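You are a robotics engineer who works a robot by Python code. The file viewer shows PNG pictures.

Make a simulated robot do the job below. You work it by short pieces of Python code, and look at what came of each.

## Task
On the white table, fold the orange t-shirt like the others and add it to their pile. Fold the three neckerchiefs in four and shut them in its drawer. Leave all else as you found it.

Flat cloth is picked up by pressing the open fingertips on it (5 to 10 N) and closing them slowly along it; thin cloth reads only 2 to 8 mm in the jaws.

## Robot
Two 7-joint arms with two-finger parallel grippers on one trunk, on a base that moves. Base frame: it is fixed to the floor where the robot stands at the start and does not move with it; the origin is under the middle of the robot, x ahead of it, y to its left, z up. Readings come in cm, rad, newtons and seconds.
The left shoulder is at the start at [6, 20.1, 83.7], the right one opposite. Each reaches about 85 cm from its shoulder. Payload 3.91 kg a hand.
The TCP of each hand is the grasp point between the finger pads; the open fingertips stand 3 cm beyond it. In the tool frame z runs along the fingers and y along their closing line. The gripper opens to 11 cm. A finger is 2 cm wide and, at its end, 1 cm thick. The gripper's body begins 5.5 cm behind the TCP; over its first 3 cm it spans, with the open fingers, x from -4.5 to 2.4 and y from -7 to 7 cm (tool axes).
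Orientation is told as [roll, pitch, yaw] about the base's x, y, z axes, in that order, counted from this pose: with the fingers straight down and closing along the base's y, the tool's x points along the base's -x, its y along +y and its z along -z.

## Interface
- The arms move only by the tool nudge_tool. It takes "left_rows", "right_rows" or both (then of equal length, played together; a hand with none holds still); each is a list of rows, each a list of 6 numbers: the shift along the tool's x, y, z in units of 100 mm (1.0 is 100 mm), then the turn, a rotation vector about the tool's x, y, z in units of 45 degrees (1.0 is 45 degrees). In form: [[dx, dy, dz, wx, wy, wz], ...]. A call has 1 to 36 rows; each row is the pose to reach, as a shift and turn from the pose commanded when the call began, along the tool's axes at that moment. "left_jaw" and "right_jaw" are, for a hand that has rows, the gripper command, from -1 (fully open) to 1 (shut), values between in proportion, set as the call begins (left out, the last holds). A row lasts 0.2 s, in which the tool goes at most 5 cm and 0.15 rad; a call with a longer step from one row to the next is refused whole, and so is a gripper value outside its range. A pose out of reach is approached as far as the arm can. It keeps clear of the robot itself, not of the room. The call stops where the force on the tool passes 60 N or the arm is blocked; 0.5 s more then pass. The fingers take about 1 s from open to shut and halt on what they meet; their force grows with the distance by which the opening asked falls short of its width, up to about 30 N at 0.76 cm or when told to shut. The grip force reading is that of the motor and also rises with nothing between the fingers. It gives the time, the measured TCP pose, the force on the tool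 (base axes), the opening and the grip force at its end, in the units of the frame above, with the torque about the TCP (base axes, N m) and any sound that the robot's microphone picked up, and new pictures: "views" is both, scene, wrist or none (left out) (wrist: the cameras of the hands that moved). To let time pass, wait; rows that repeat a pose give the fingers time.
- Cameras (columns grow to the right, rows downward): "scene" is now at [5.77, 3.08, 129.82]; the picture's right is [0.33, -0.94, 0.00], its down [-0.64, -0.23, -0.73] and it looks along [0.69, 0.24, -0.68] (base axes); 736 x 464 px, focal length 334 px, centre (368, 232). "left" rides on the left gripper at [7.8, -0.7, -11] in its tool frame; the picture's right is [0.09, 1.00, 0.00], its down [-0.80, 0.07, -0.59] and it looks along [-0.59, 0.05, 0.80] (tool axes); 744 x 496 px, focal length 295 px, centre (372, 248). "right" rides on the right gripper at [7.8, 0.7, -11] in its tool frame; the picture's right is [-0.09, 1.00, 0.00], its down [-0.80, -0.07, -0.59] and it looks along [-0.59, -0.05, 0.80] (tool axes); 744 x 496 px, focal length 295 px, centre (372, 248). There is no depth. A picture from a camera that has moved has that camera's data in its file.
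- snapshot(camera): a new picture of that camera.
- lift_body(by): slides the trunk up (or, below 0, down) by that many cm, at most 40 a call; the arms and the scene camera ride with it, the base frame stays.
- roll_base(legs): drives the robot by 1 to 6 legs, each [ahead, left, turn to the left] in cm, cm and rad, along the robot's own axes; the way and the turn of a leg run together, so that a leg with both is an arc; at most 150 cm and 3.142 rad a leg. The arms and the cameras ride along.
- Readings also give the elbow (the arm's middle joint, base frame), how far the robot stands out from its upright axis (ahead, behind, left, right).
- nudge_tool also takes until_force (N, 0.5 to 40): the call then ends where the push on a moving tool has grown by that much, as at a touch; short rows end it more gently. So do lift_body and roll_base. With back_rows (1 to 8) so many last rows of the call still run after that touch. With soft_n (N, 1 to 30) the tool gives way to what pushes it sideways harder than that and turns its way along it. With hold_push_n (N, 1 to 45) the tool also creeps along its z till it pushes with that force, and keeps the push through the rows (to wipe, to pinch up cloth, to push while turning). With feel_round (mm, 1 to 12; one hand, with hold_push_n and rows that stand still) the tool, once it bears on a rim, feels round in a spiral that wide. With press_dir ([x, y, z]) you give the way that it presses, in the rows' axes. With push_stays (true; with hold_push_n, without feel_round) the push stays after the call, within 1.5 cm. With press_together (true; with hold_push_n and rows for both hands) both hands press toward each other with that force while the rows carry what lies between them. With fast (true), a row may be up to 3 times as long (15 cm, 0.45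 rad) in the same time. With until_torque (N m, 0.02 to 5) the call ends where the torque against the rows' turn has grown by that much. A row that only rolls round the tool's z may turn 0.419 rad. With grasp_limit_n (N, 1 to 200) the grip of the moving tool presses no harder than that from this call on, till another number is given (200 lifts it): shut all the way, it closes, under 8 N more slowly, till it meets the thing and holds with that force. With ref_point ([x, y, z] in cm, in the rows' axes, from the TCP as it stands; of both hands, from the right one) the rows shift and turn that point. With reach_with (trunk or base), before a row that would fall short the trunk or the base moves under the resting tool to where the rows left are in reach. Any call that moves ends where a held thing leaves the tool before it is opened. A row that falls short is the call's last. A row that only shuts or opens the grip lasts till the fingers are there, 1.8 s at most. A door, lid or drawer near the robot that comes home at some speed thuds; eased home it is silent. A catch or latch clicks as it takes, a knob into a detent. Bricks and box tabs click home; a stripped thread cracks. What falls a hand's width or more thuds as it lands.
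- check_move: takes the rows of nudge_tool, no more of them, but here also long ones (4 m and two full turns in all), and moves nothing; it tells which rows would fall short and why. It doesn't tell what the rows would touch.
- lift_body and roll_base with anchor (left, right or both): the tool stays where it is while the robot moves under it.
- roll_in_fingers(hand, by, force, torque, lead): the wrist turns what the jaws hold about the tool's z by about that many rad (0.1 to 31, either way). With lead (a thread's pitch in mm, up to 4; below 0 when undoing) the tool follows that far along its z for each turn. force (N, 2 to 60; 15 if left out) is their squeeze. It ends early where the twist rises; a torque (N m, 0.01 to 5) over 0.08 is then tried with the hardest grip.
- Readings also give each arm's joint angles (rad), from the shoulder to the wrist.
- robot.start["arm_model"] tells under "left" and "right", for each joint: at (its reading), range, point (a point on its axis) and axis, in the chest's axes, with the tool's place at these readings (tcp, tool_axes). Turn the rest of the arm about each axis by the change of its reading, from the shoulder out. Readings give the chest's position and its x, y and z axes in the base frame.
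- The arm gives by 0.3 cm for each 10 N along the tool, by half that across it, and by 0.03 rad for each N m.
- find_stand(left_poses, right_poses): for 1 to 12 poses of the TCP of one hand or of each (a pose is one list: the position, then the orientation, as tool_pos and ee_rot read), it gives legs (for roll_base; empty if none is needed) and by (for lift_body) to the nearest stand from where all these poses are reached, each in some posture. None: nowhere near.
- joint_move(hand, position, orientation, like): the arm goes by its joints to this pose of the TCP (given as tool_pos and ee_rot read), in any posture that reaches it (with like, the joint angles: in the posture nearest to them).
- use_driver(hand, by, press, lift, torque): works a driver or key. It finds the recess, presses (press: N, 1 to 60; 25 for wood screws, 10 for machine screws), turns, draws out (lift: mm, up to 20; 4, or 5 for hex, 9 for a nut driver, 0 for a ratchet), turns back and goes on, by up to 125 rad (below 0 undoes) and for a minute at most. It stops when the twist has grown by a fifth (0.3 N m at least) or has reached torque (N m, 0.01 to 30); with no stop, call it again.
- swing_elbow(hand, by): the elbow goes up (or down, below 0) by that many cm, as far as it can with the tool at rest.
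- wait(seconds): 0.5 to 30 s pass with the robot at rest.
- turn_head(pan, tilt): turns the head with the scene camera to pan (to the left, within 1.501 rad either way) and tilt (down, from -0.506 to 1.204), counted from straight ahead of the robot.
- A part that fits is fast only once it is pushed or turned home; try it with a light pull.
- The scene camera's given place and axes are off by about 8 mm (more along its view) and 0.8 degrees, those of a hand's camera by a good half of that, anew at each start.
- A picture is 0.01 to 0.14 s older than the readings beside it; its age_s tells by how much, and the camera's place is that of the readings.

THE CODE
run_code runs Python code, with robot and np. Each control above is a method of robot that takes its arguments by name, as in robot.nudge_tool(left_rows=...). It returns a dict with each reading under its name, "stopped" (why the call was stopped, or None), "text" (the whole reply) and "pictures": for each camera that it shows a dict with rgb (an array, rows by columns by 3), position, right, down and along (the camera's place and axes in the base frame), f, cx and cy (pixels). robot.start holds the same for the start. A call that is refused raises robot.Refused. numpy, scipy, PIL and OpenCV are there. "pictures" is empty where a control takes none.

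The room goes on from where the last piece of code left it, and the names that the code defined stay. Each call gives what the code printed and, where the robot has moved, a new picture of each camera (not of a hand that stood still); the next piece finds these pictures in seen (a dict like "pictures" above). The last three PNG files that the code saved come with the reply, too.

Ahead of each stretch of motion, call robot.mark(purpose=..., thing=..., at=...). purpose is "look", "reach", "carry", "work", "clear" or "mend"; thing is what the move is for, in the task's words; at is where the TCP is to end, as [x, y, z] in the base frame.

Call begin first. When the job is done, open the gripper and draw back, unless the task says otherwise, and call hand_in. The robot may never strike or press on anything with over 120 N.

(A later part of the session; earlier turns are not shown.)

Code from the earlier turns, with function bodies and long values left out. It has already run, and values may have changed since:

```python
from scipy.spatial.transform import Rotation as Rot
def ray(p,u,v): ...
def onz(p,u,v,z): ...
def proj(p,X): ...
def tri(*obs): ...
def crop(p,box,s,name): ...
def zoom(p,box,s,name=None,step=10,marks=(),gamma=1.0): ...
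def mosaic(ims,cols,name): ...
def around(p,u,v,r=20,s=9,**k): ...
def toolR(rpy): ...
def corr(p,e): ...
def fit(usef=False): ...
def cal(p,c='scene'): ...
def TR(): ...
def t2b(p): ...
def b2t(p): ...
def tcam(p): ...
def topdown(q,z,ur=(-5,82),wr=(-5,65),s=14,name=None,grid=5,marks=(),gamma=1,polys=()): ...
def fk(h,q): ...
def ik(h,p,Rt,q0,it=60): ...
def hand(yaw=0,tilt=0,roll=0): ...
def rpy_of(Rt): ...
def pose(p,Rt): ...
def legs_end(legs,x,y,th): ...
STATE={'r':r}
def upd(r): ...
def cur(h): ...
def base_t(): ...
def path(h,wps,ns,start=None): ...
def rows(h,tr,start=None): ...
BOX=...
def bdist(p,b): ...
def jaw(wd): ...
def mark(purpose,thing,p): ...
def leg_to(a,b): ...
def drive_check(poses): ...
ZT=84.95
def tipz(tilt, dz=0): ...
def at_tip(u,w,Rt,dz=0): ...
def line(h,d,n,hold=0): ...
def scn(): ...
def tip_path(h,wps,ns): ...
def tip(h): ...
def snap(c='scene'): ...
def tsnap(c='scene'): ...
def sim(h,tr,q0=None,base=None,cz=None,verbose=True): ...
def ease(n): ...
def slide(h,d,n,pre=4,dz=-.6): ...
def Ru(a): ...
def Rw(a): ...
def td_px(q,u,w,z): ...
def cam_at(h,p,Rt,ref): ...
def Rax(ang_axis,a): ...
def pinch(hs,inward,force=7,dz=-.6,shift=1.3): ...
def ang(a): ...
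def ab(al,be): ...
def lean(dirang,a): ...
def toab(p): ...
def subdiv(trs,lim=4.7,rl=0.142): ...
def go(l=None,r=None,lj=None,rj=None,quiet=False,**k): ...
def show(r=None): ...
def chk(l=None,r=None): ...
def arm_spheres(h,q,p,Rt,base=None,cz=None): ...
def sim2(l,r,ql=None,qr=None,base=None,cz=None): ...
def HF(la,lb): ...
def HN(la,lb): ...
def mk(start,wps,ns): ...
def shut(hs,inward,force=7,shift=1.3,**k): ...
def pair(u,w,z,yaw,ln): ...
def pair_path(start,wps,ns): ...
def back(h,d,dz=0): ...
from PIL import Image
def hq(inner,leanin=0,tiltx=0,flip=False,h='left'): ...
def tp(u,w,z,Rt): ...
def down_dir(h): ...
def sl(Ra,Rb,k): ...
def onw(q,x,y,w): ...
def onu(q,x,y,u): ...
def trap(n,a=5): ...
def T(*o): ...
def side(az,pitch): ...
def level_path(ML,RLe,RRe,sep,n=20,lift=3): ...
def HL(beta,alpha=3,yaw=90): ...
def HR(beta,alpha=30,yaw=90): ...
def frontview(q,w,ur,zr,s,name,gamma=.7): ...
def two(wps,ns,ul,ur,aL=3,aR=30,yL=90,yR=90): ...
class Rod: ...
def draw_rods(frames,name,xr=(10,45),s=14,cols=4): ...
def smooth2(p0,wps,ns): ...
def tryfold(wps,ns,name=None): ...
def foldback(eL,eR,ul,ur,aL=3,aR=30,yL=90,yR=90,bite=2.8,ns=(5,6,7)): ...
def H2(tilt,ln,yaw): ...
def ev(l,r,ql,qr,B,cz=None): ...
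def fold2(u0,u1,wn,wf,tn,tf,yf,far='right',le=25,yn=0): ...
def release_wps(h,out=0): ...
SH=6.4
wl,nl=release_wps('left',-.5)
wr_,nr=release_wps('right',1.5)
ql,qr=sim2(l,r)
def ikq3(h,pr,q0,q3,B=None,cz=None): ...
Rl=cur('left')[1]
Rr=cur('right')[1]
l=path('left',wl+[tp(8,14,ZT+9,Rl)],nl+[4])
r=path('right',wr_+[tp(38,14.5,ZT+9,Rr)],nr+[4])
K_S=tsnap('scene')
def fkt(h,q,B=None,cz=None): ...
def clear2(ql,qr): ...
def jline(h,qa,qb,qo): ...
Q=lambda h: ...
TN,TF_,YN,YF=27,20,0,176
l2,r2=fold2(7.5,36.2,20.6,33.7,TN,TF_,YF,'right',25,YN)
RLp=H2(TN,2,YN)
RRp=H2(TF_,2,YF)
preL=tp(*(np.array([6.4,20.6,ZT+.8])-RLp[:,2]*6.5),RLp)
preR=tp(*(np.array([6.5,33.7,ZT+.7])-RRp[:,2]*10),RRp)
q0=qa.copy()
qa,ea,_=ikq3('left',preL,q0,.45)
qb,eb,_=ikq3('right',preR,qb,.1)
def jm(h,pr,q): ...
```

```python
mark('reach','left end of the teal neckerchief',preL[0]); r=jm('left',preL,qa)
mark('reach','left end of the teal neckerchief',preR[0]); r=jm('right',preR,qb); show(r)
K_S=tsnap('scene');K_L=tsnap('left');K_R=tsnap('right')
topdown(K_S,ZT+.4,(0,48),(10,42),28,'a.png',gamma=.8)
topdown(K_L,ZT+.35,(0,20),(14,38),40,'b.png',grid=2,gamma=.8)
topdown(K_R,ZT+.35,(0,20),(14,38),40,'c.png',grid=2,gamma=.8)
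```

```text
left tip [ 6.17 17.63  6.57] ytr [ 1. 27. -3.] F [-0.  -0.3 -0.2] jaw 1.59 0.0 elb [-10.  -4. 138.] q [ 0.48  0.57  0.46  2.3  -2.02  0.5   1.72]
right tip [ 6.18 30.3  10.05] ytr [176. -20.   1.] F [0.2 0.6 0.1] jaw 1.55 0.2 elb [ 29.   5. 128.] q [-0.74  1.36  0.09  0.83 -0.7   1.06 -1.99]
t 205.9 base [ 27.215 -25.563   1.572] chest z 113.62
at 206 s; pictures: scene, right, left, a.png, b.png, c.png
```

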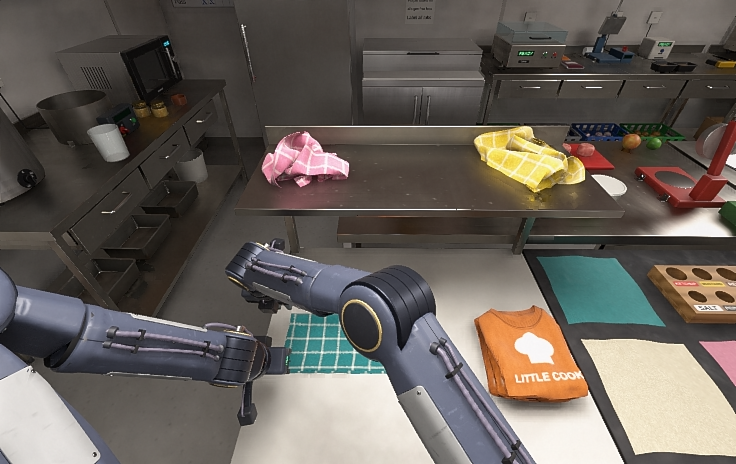

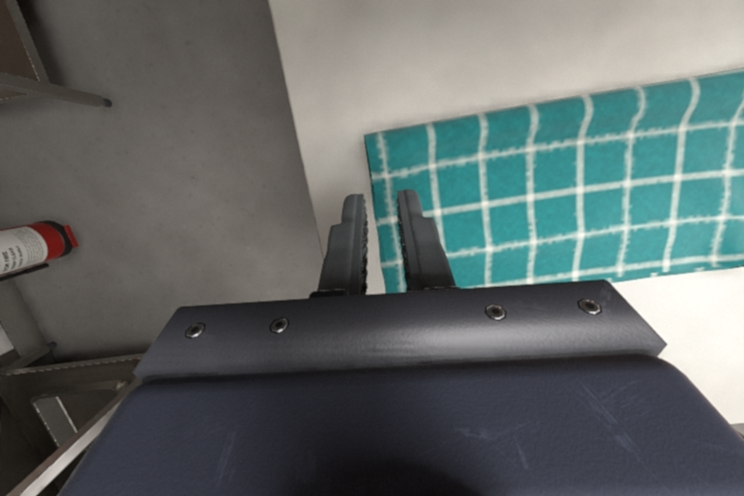

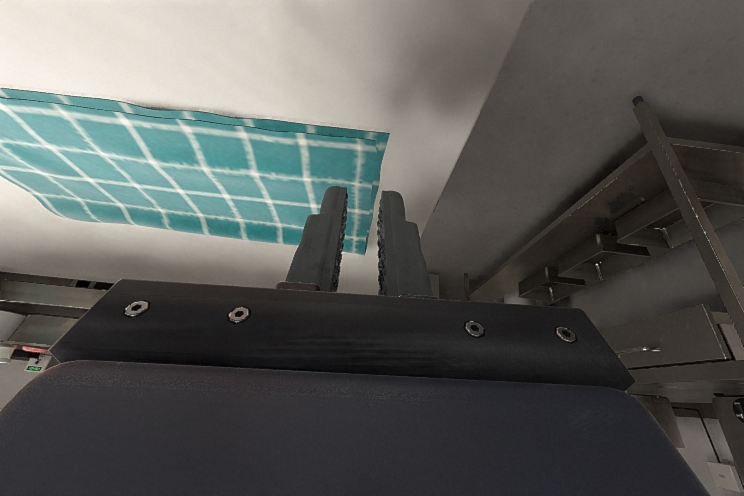

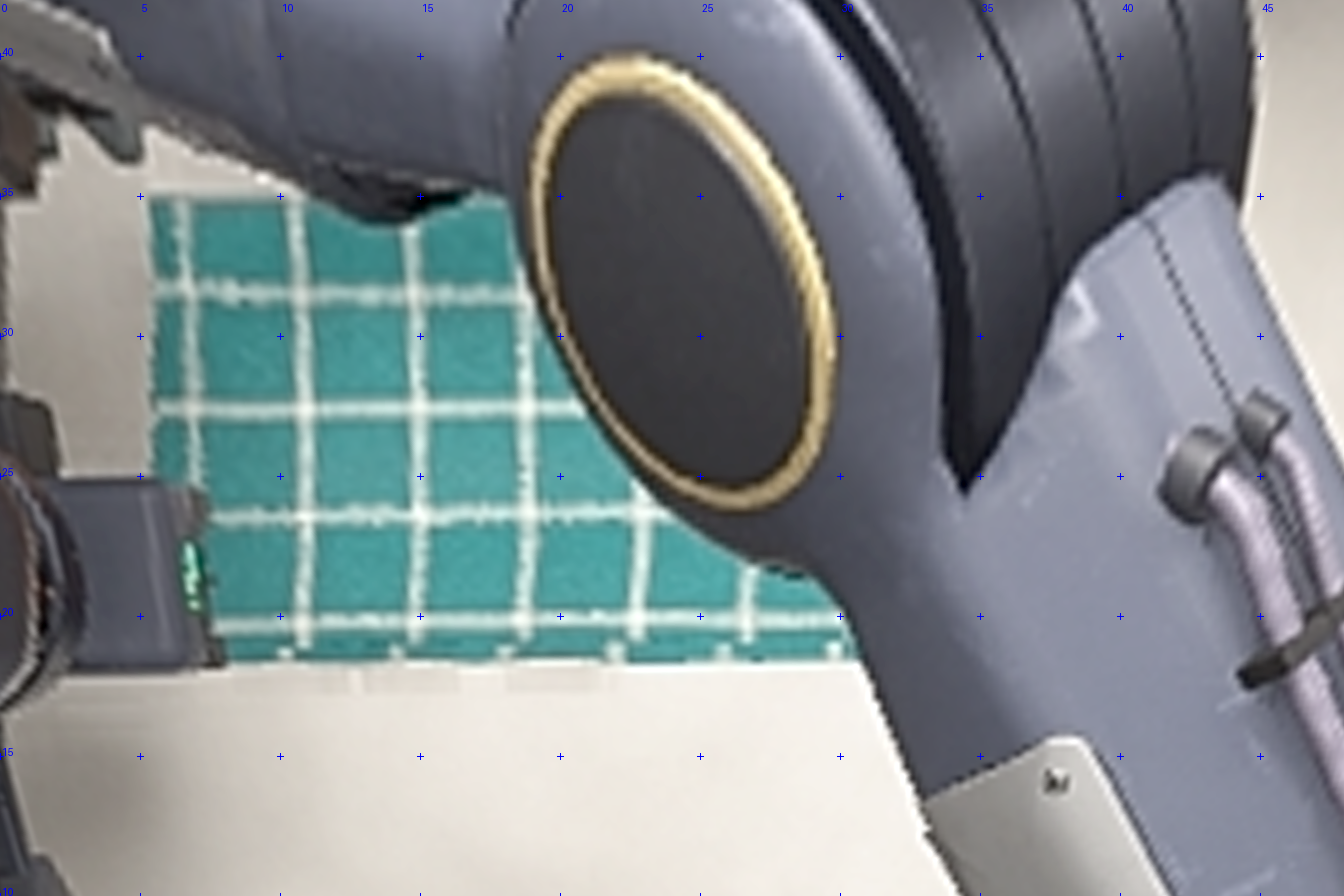

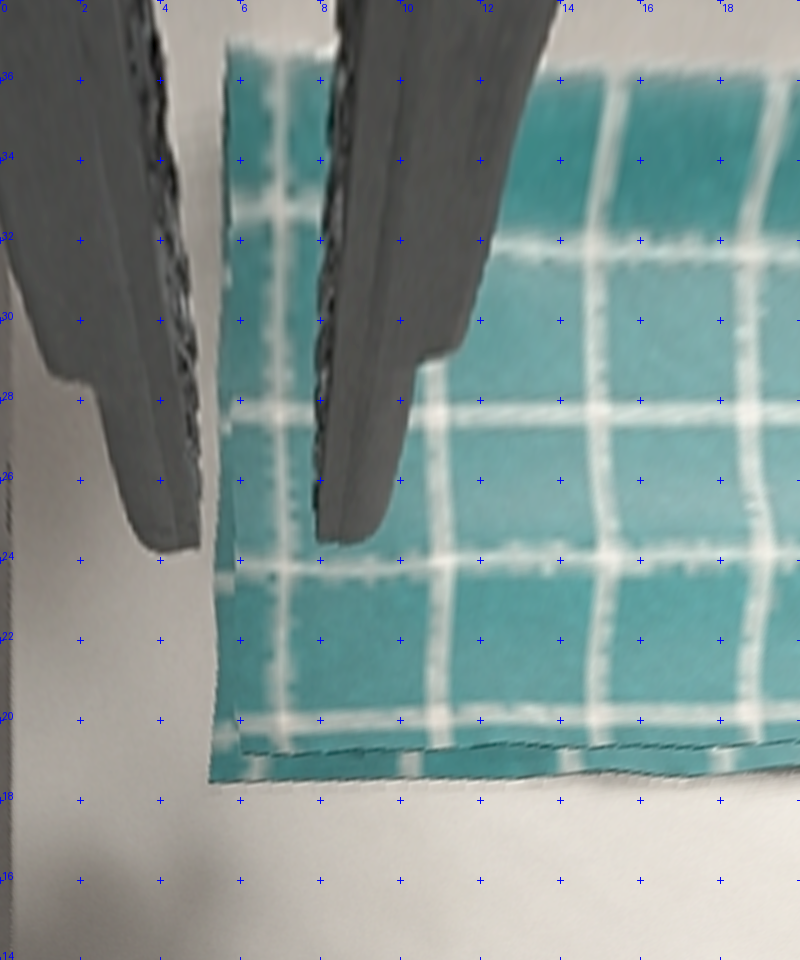

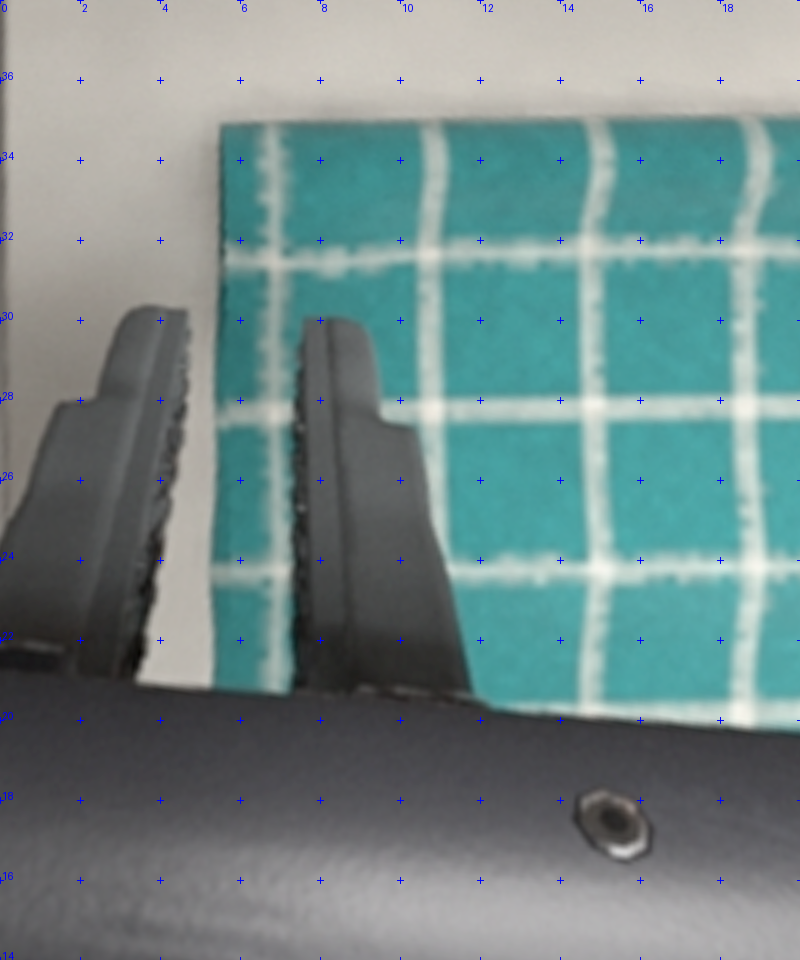

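```python
RLp=H2(TN,3.5,YN);RRp=H2(TF_,3.5,YF)
l=path('left',[tp(6.6,20.2,ZT+3,RLp),tp(6.65,21.0,ZT+1.1,RLp)],[4,3]); r=path('right',[tp(6.65,32.8,ZT+3.2,RRp),tp(6.75,33.6,ZT+1.0,RRp)],[4,3])
mark('reach','left end of the teal neckerchief',l[-1][0])
go(l,r,lj=jaw(3.6),rj=jaw(3.4),quiet=True,grasp_limit_n=20)
go(line('left',[0,0,-.5],1,4),line('right',[0,0,-.5],1,4),hold_push_n=7)
a=tsnap('left');b=tsnap('right')
def slowshut(inw,shift=1.4,force=7,n=12,**k):
    b={}
    for h in inw:
        p,Rt=cur(h); b[h]=[(p+np.r_[inw[h],0]*shift*k_,Rt) for k_ in np.clip((np.arange(n)-.5)/(n-3.5),0,1)]
    return go(b.get('left'),b.get('right'),lj=1 if 'left' in inw else None,rj=1 if 'right' in inw else None,hold_push_n=force,grasp_limit_n=7.5,**k)
slowshut({'left':np.array([1.,0]),'right':np.array([1.,0])})
c=tsnap('left');d=tsnap('right')
def quad(qs,box,s,name,gamma=.8):
    ims=[zoom(q,box,s,None,1000,gamma=gamma) for q in qs]; M=Image.new('RGB',(ims[0].width*2,ims[0].height*((len(ims)+1)//2)))
    for i,im in enumerate(ims): M.paste(im,((i%2)*im.width,(i//2)*im.height))
    M.save(name)
quad([a,b,c,d],(270,130,480,290),3.4,'a.png')
```

```text
left tip [ 6.65 21.08  0.66] ytr [ 2. 27. -3.] F [-0.4 -3.2  8.2] jaw 3.59 0.0 elb [-12.   2. 131.] q [ 0.52  0.83  0.46  2.15 -2.23  0.58  1.81]
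right tip [ 6.77 33.67  0.46] ytr [177. -20.   2.] F [ 1.3 -1.5  8.3] jaw 3.37 0.0 elb [ 27.   7. 119.] q [-0.67  1.62  0.07  0.58 -0.72  1.03 -2.08]
t 208.9 base [ 27.22  -25.576   1.572] chest z 113.63
left tip [ 7.99 21.25  0.72] ytr [ 2. 28. -3.] F [-1.7  1.2  5.9] jaw 0.22 9.5 elb [-12.   3. 130.] q [ 0.5   0.85  0.48  2.16 -2.23  0.62  1.84]
right tip [ 8.07 33.7   0.53] ytr [177. -20.   2.] F [-1.6 -1.   8.5] jaw 0.26 8.5 elb [ 28.   7. 121.] q [-0.66  1.57  0.06  0.68 -0.73  0.98 -2.05]
t 214.7 base [ 27.215 -25.563   1.572] chest z 113.63
at 215 s; pictures: scene, right, left, a.png
```

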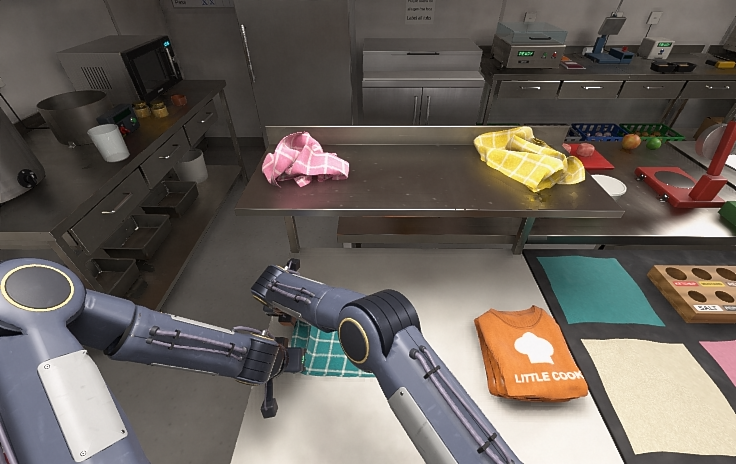

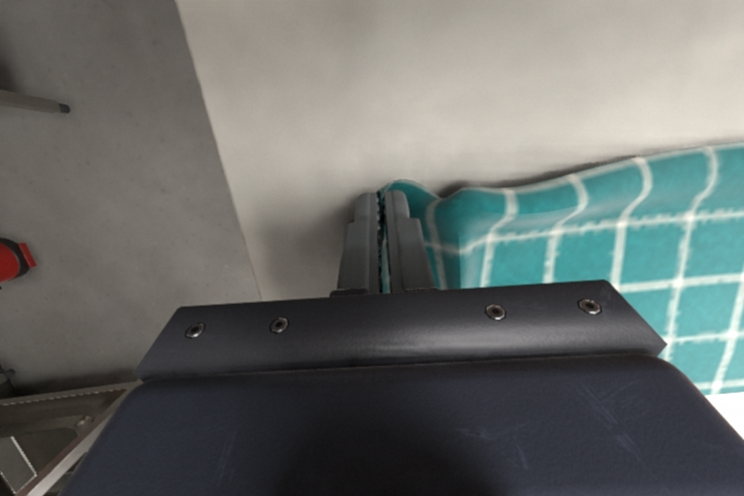

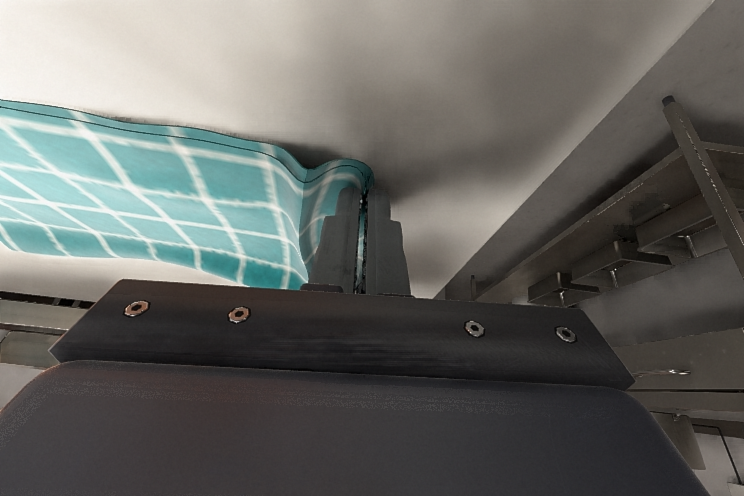

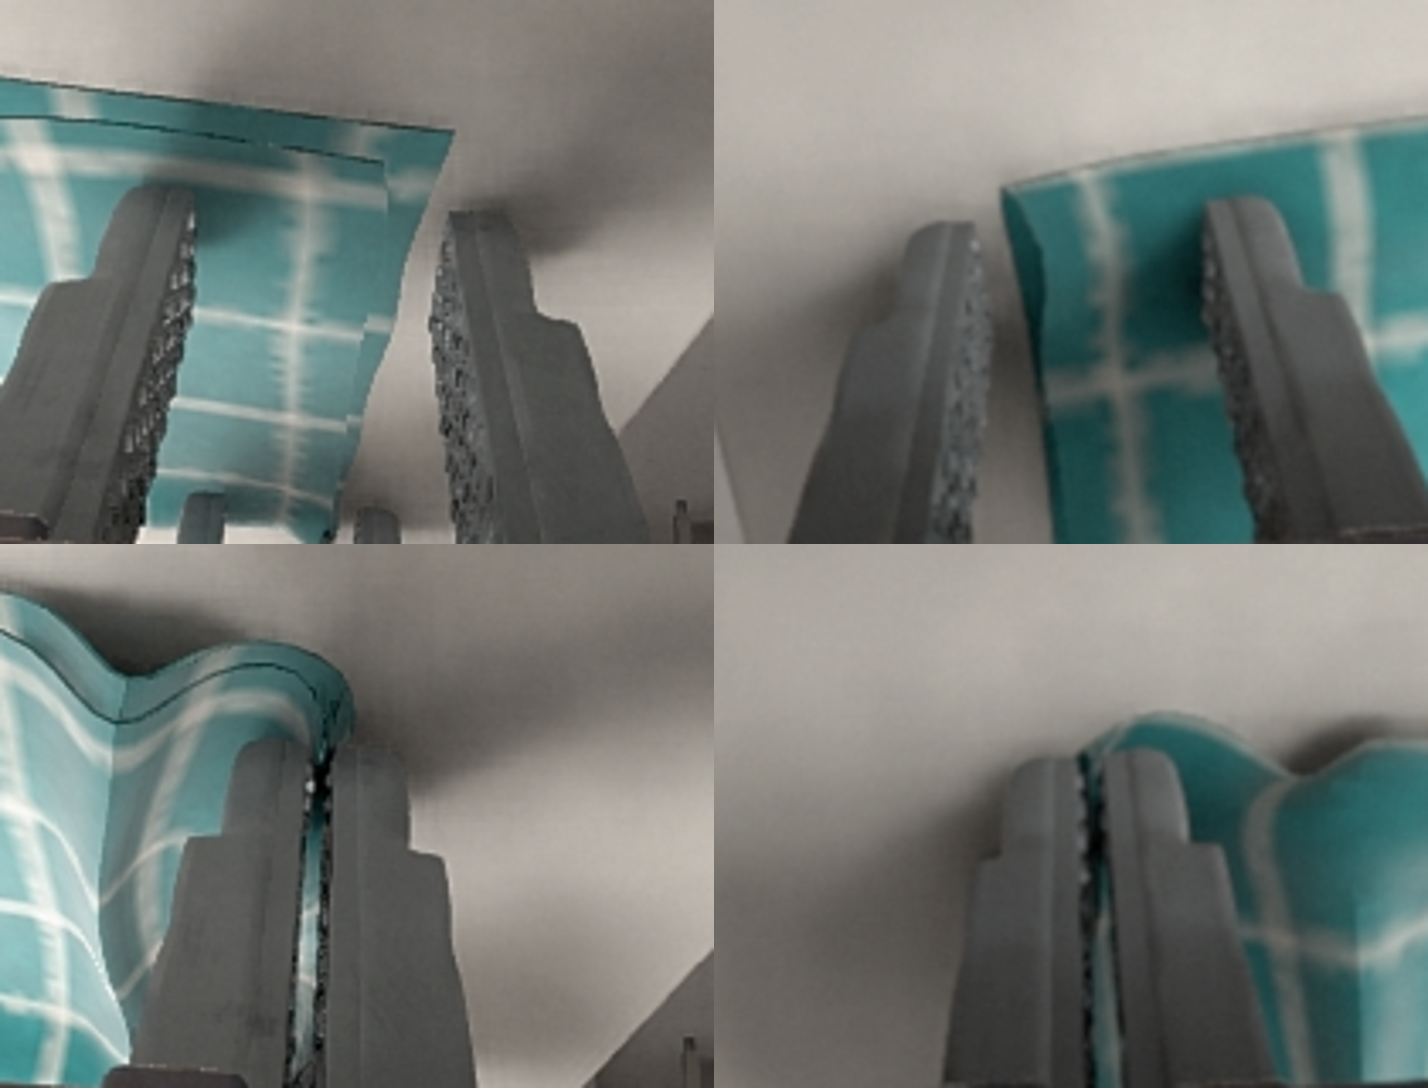

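```python
K_S=tsnap('scene');K_L=tsnap('left');K_R=tsnap('right')
topdown(K_S,ZT+.4,(0,48),(10,42),22,'a.png',gamma=.8)
topdown(K_L,ZT+.35,(4,34),(14,38),36,'b.png',grid=2,gamma=.8)
topdown(K_R,ZT+.35,(4,34),(14,38),36,'c.png',grid=2,gamma=.8)
show()
```

```text
left tip [ 7.99 21.25  0.72] ytr [ 2. 28. -3.] F [-1.7  1.2  5.9] jaw 0.22 9.5 elb [-12.   3. 130.] q [ 0.5   0.85  0.48  2.16 -2.23  0.62  1.84]
right tip [ 8.07 33.7   0.53] ytr [177. -20.   2.] F [-1.6 -1.   8.5] jaw 0.26 8.5 elb [ 28.   7. 121.] q [-0.66  1.57  0.06  0.68 -0.73  0.98 -2.05]
t 214.7 base [ 27.215 -25.563   1.572] chest z 113.63
at 215 s; pictures: a.png, b.png, c.png
```

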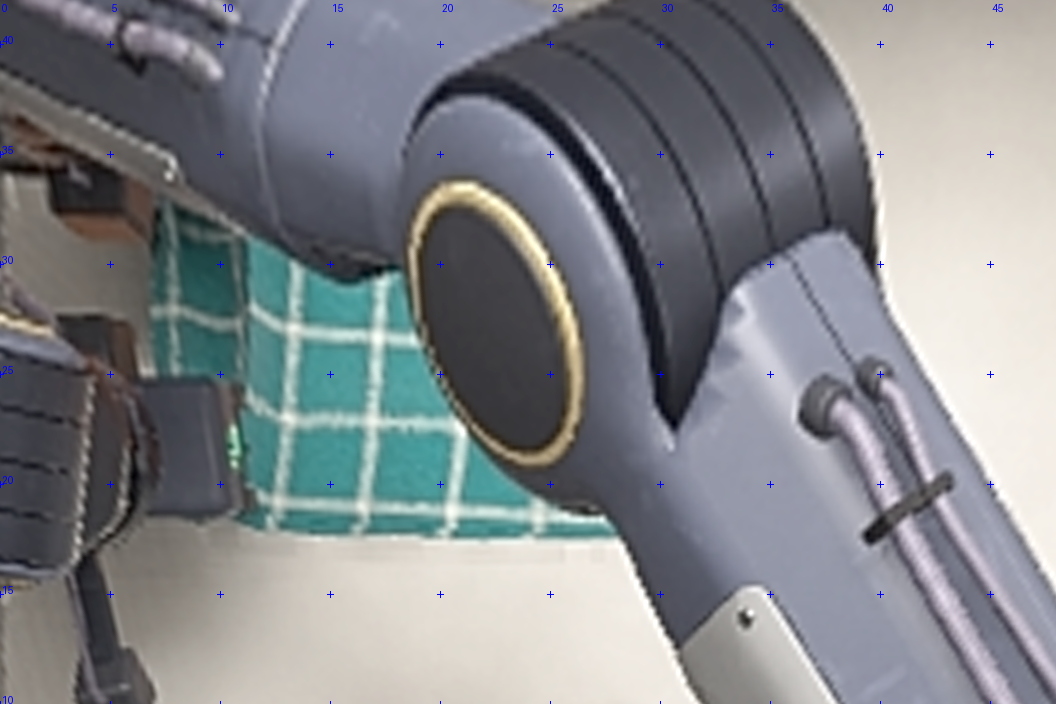

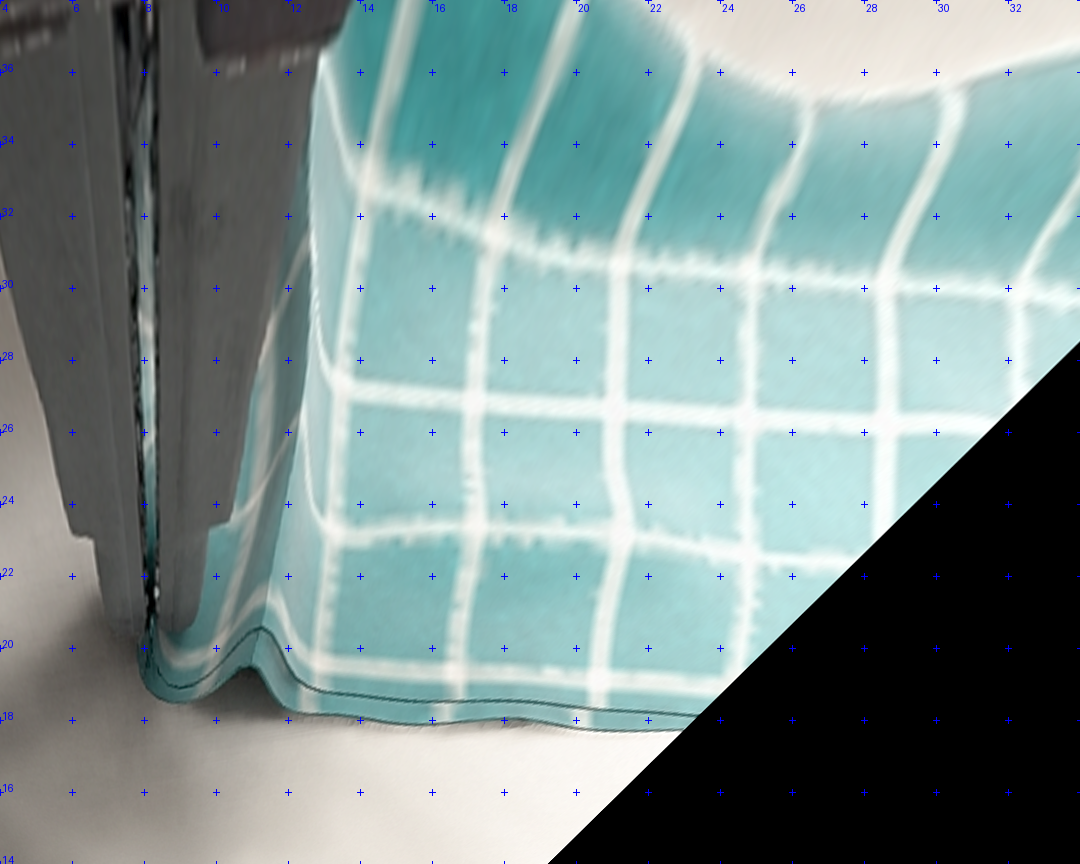

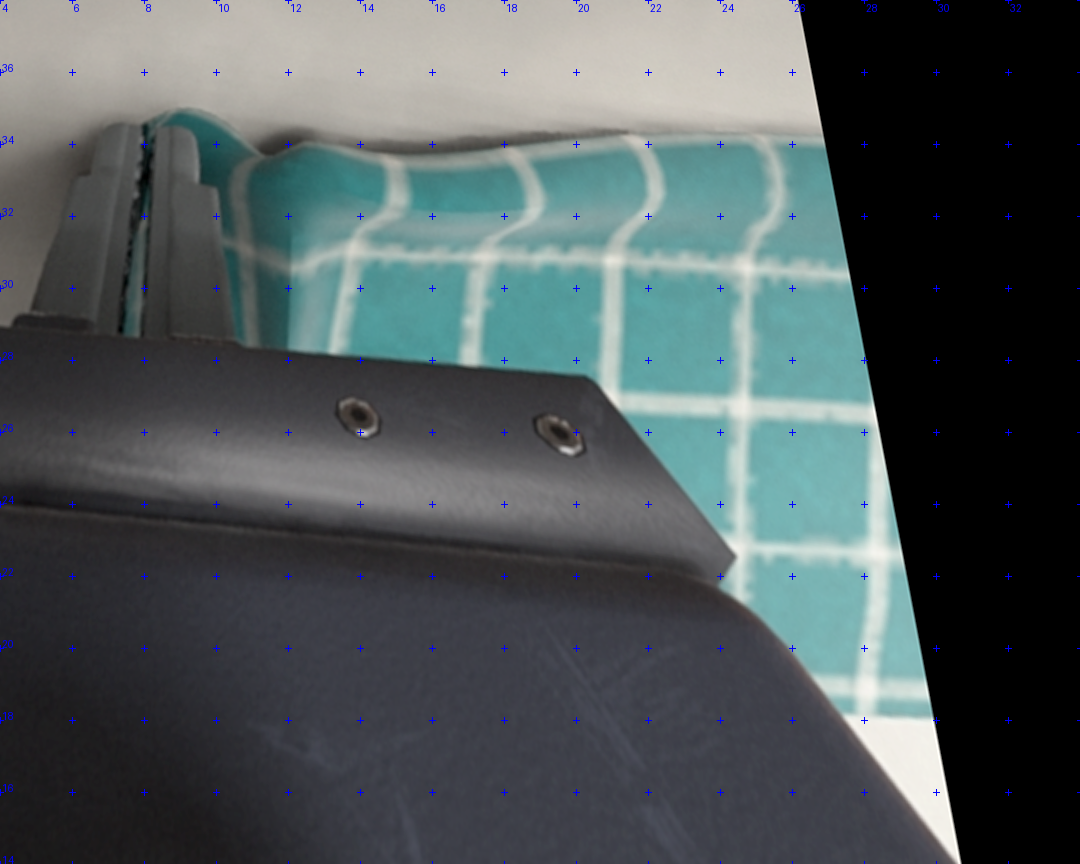

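```python
def f2(h,w,t,y,wps,ns): return tip_path(h,[(u,w+dw,z,H2(t+dt,ln,y)) for u,dw,z,dt,ln in wps],ns)
W1=[(10.8,-.15,4.8,.5,0),(16,-.4,10.3,1.5,-6),(21,-.6,12.6,2,-13)]
l=f2('left',21.2,TN,YN,W1,[4,4,5]); r=f2('right',33.65,TF_,YF,W1,[4,4,5])
sim2(l,r)
mark('work','fold the teal neckerchief',l[-1][0])
go(l,r,lj=1,rj=1,grasp_limit_n=20)
K_S=tsnap('scene');K_L=tsnap('left');K_R=tsnap('right')
topdown(K_L,ZT+.35,(14,44),(12,38),36,'b.png',grid=2,gamma=.8)
topdown(K_R,ZT+.35,(14,44),(12,38),36,'c.png',grid=2,gamma=.8)
```

```text
left ikerr 0.00 reach 30..35 dq 0.09 j6 0.63..1.11 {} q [-0.11  0.8   0.59  2.02 -1.56  1.11  1.65]
right ikerr 0.00 reach 49..61 dq 0.08 j6 0.58..0.95 {'shelf': (3.6, 'wrist', 10)} q [-0.39  0.95  0.12  1.43 -0.71  0.58 -2.09]
arms (3.1, 'wr', 'fo', 12) j7 [ 1.65 -2.09] [ 1.83 -2.01]
left tip [21.09 20.53 12.34] ytr [-7. 28. 14.] F [-0.1 -0.   0.1] jaw 0.18 17.2 elb [  2.   4. 137.] q [-0.1   0.79  0.58  2.03 -1.56  1.09  1.65]
right tip [21.05 33.05 12.31] ytr [171. -20. -15.] F [-0.4 -0.   0.4] jaw 0.18 17.7 elb [ 45.   6. 136.] q [-0.39  0.96  0.13  1.42 -0.71  0.58 -2.09]
t 218.4 base [ 27.215 -25.563   1.572] chest z 113.62
at 218 s; pictures: scene, right, left, b.png, c.png
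```

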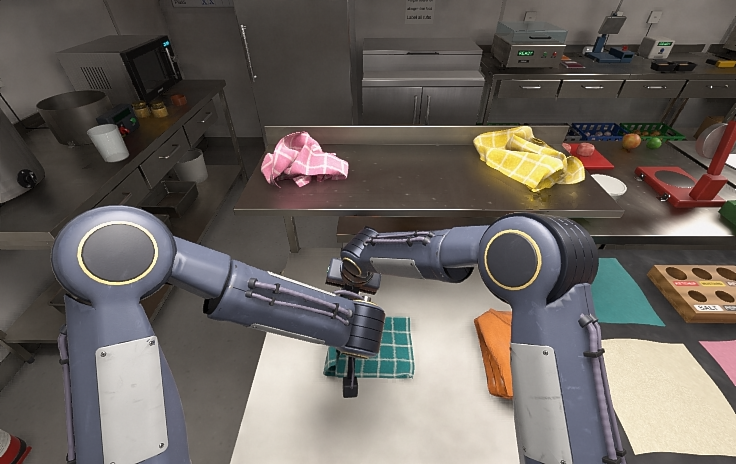

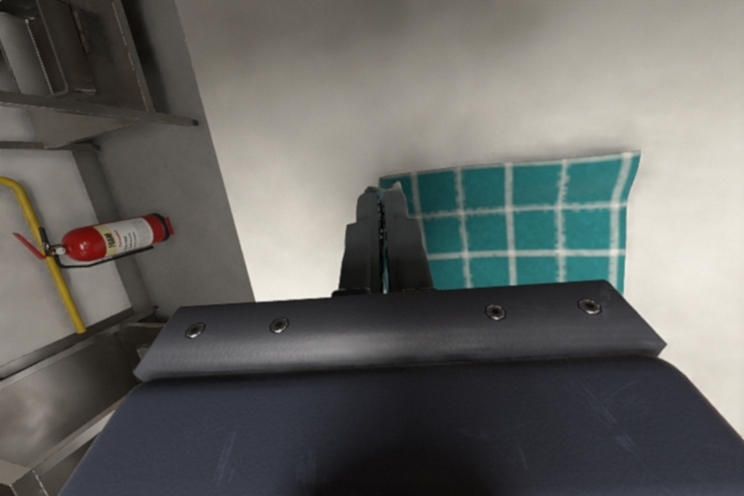

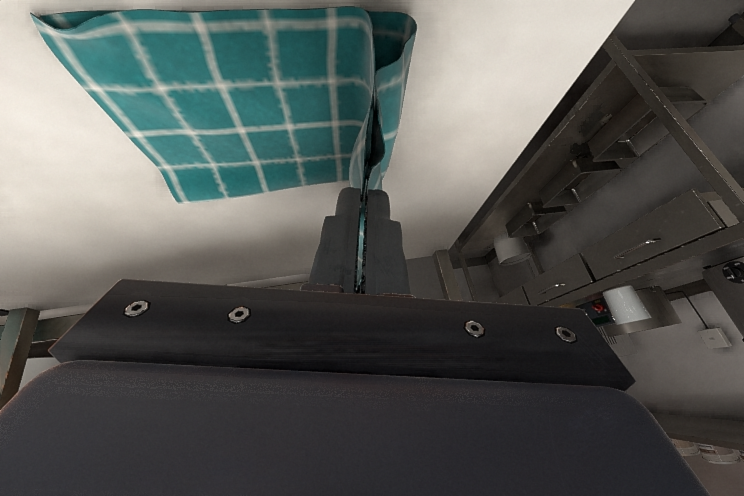

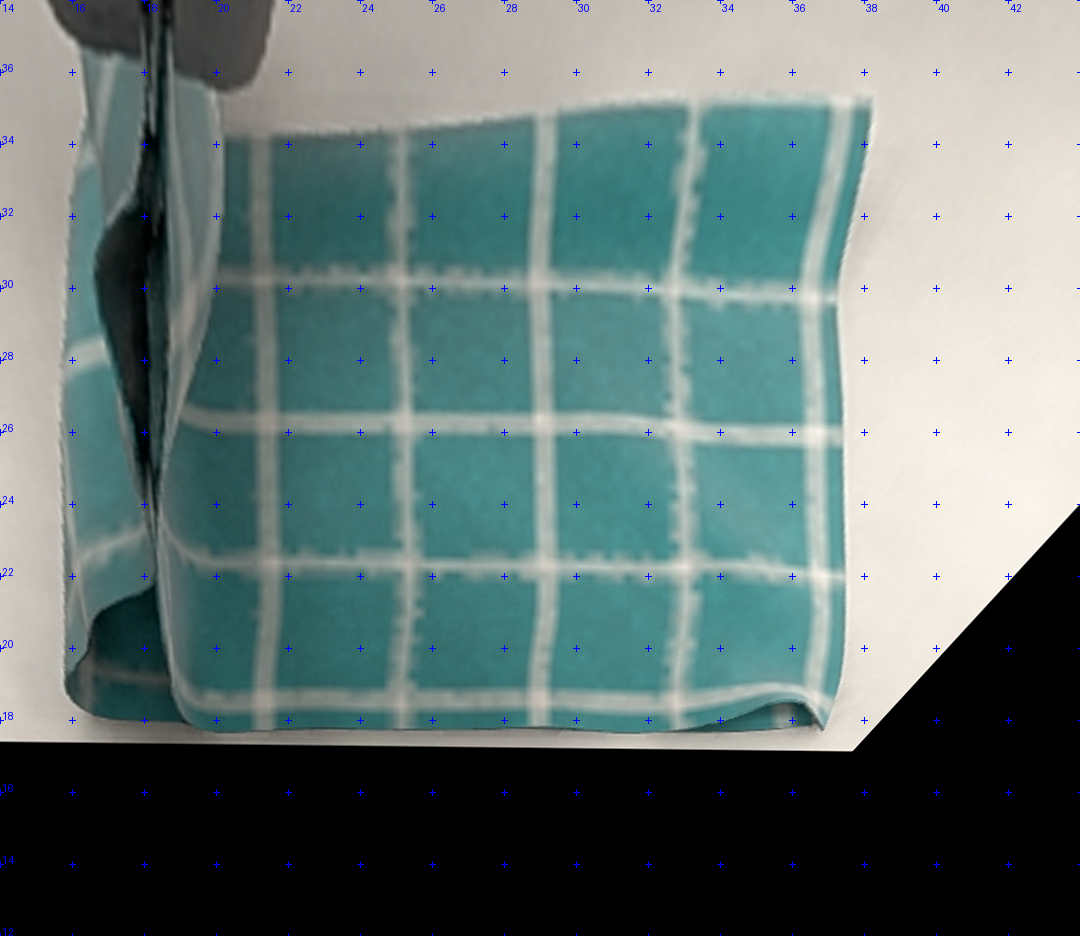

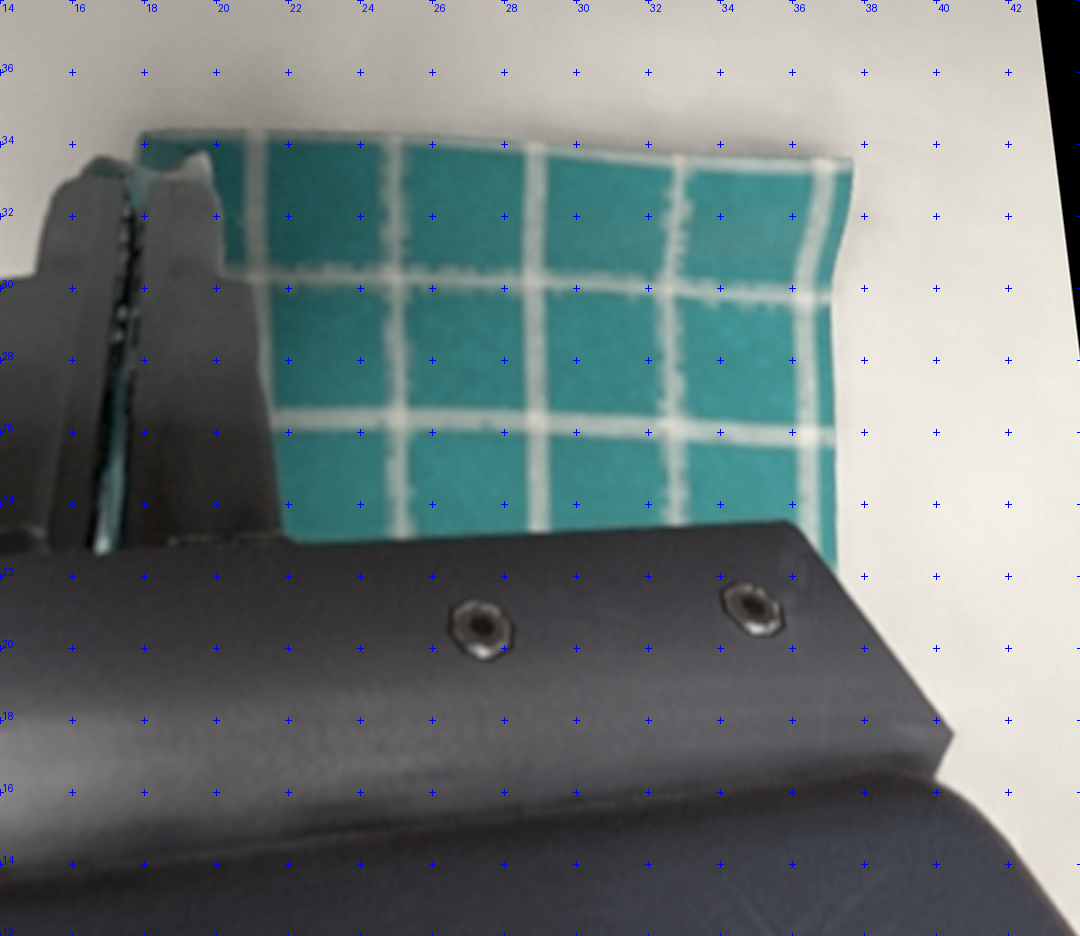

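```python
zoom(K_L,(300,0,460,300),4,'a.png',20,gamma=.6)
zoom(K_R,(320,140,460,300),6,'b.png',20,gamma=.6)
zoom(K_S,(310,270,430,400),8,'c.png',20,gamma=.7)
```

```text
at 218 s; pictures: a.png, b.png, c.png
```

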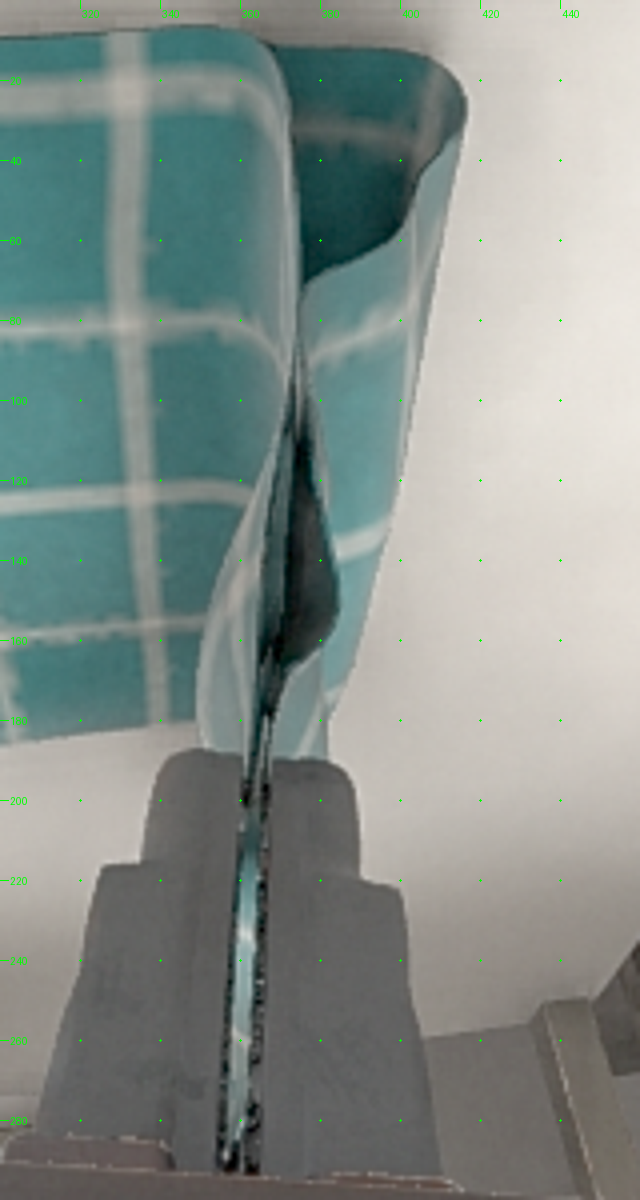

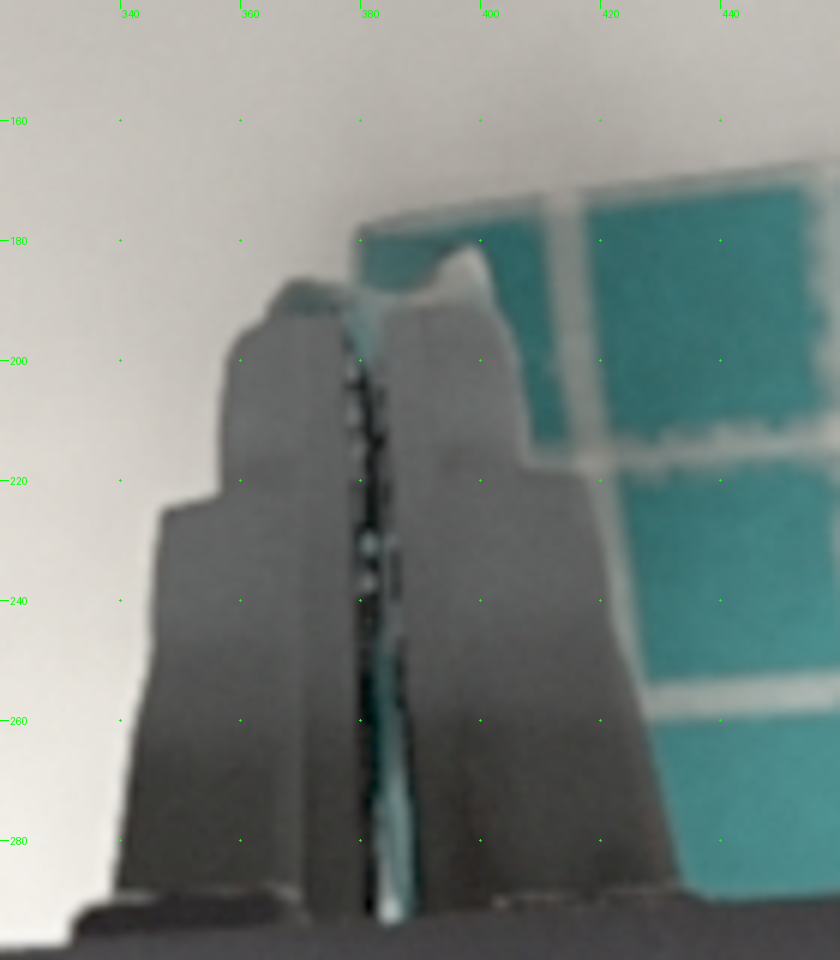

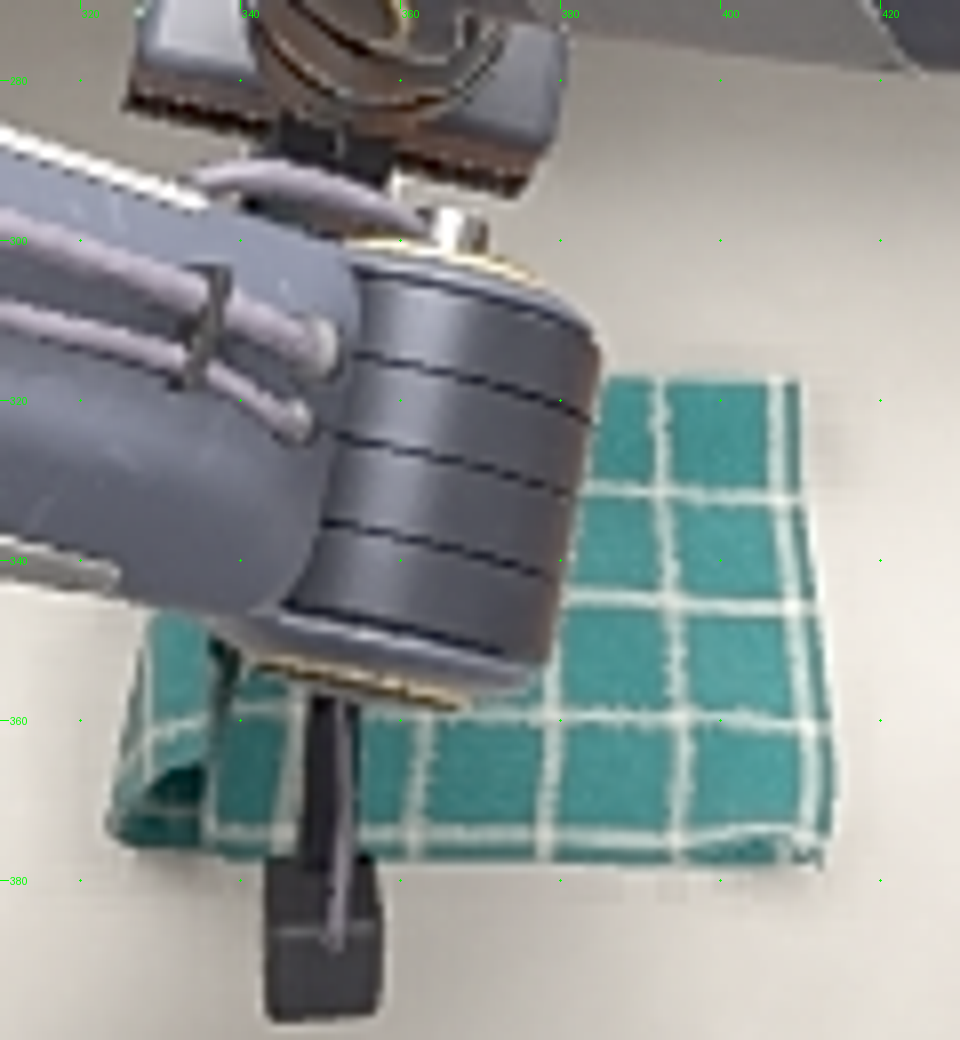

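```python
W2=[(25.5,-.8,10.6,1.5,-19),(30.6,-1.05,6,.5,-24),(34.4,-1.2,1.9,0,-26)]
l=f2('left',21.1,TN,YN,W2,[4,5,6]); r=f2('right',33.9,TF_,YF,W2,[4,5,6])
sim2(l,r)
mark('work','fold the teal neckerchief',l[-1][0])
go(l,r)
K_S=tsnap('scene');K_L=tsnap('left');K_R=tsnap('right')
topdown(K_S,ZT+.5,(10,48),(10,42),28,'a.png',gamma=.8)
zoom(K_L,(260,80,744,300),3,'b.png',20,gamma=.7)
zoom(K_R,(0,80,484,300),3,'c.png',20,gamma=.7)
```

```text
left ikerr 0.00 reach 35..47 dq 0.05 j6 1.14..1.36 {} q [-0.49  1.37  0.47  1.52 -1.53  1.36  1.68]
right ikerr 0.00 reach 45..49 dq 0.05 j6 0.25..0.54 {'shelf': (3.6, 'wrist', 0)} q [ 0.22  1.01  0.34  1.61 -0.71  0.25 -2.48]
arms (3.2, 'wr', 'fo', 0) j7 [ 1.65 -2.48] [ 1.69 -2.11]
left tip [34.38 20.01  1.92] ytr [-12.  24.  28.] F [-0.2  0.3 -0.2] jaw 0.18 16.6 elb [ 19.   9. 126.] q [-0.48  1.35  0.47  1.53 -1.53  1.36  1.7 ]
right tip [34.41 32.71  1.88] ytr [167. -16. -29.] F [-0.3 -0.3  0.4] jaw 0.18 17.9 elb [ 60.   8. 128.] q [ 0.22  1.01  0.35  1.62 -0.73  0.25 -2.45]
t 222.4 base [ 27.215 -25.563   1.572] chest z 113.58
at 222 s; pictures: scene, right, left, a.png, b.png, c.png
```

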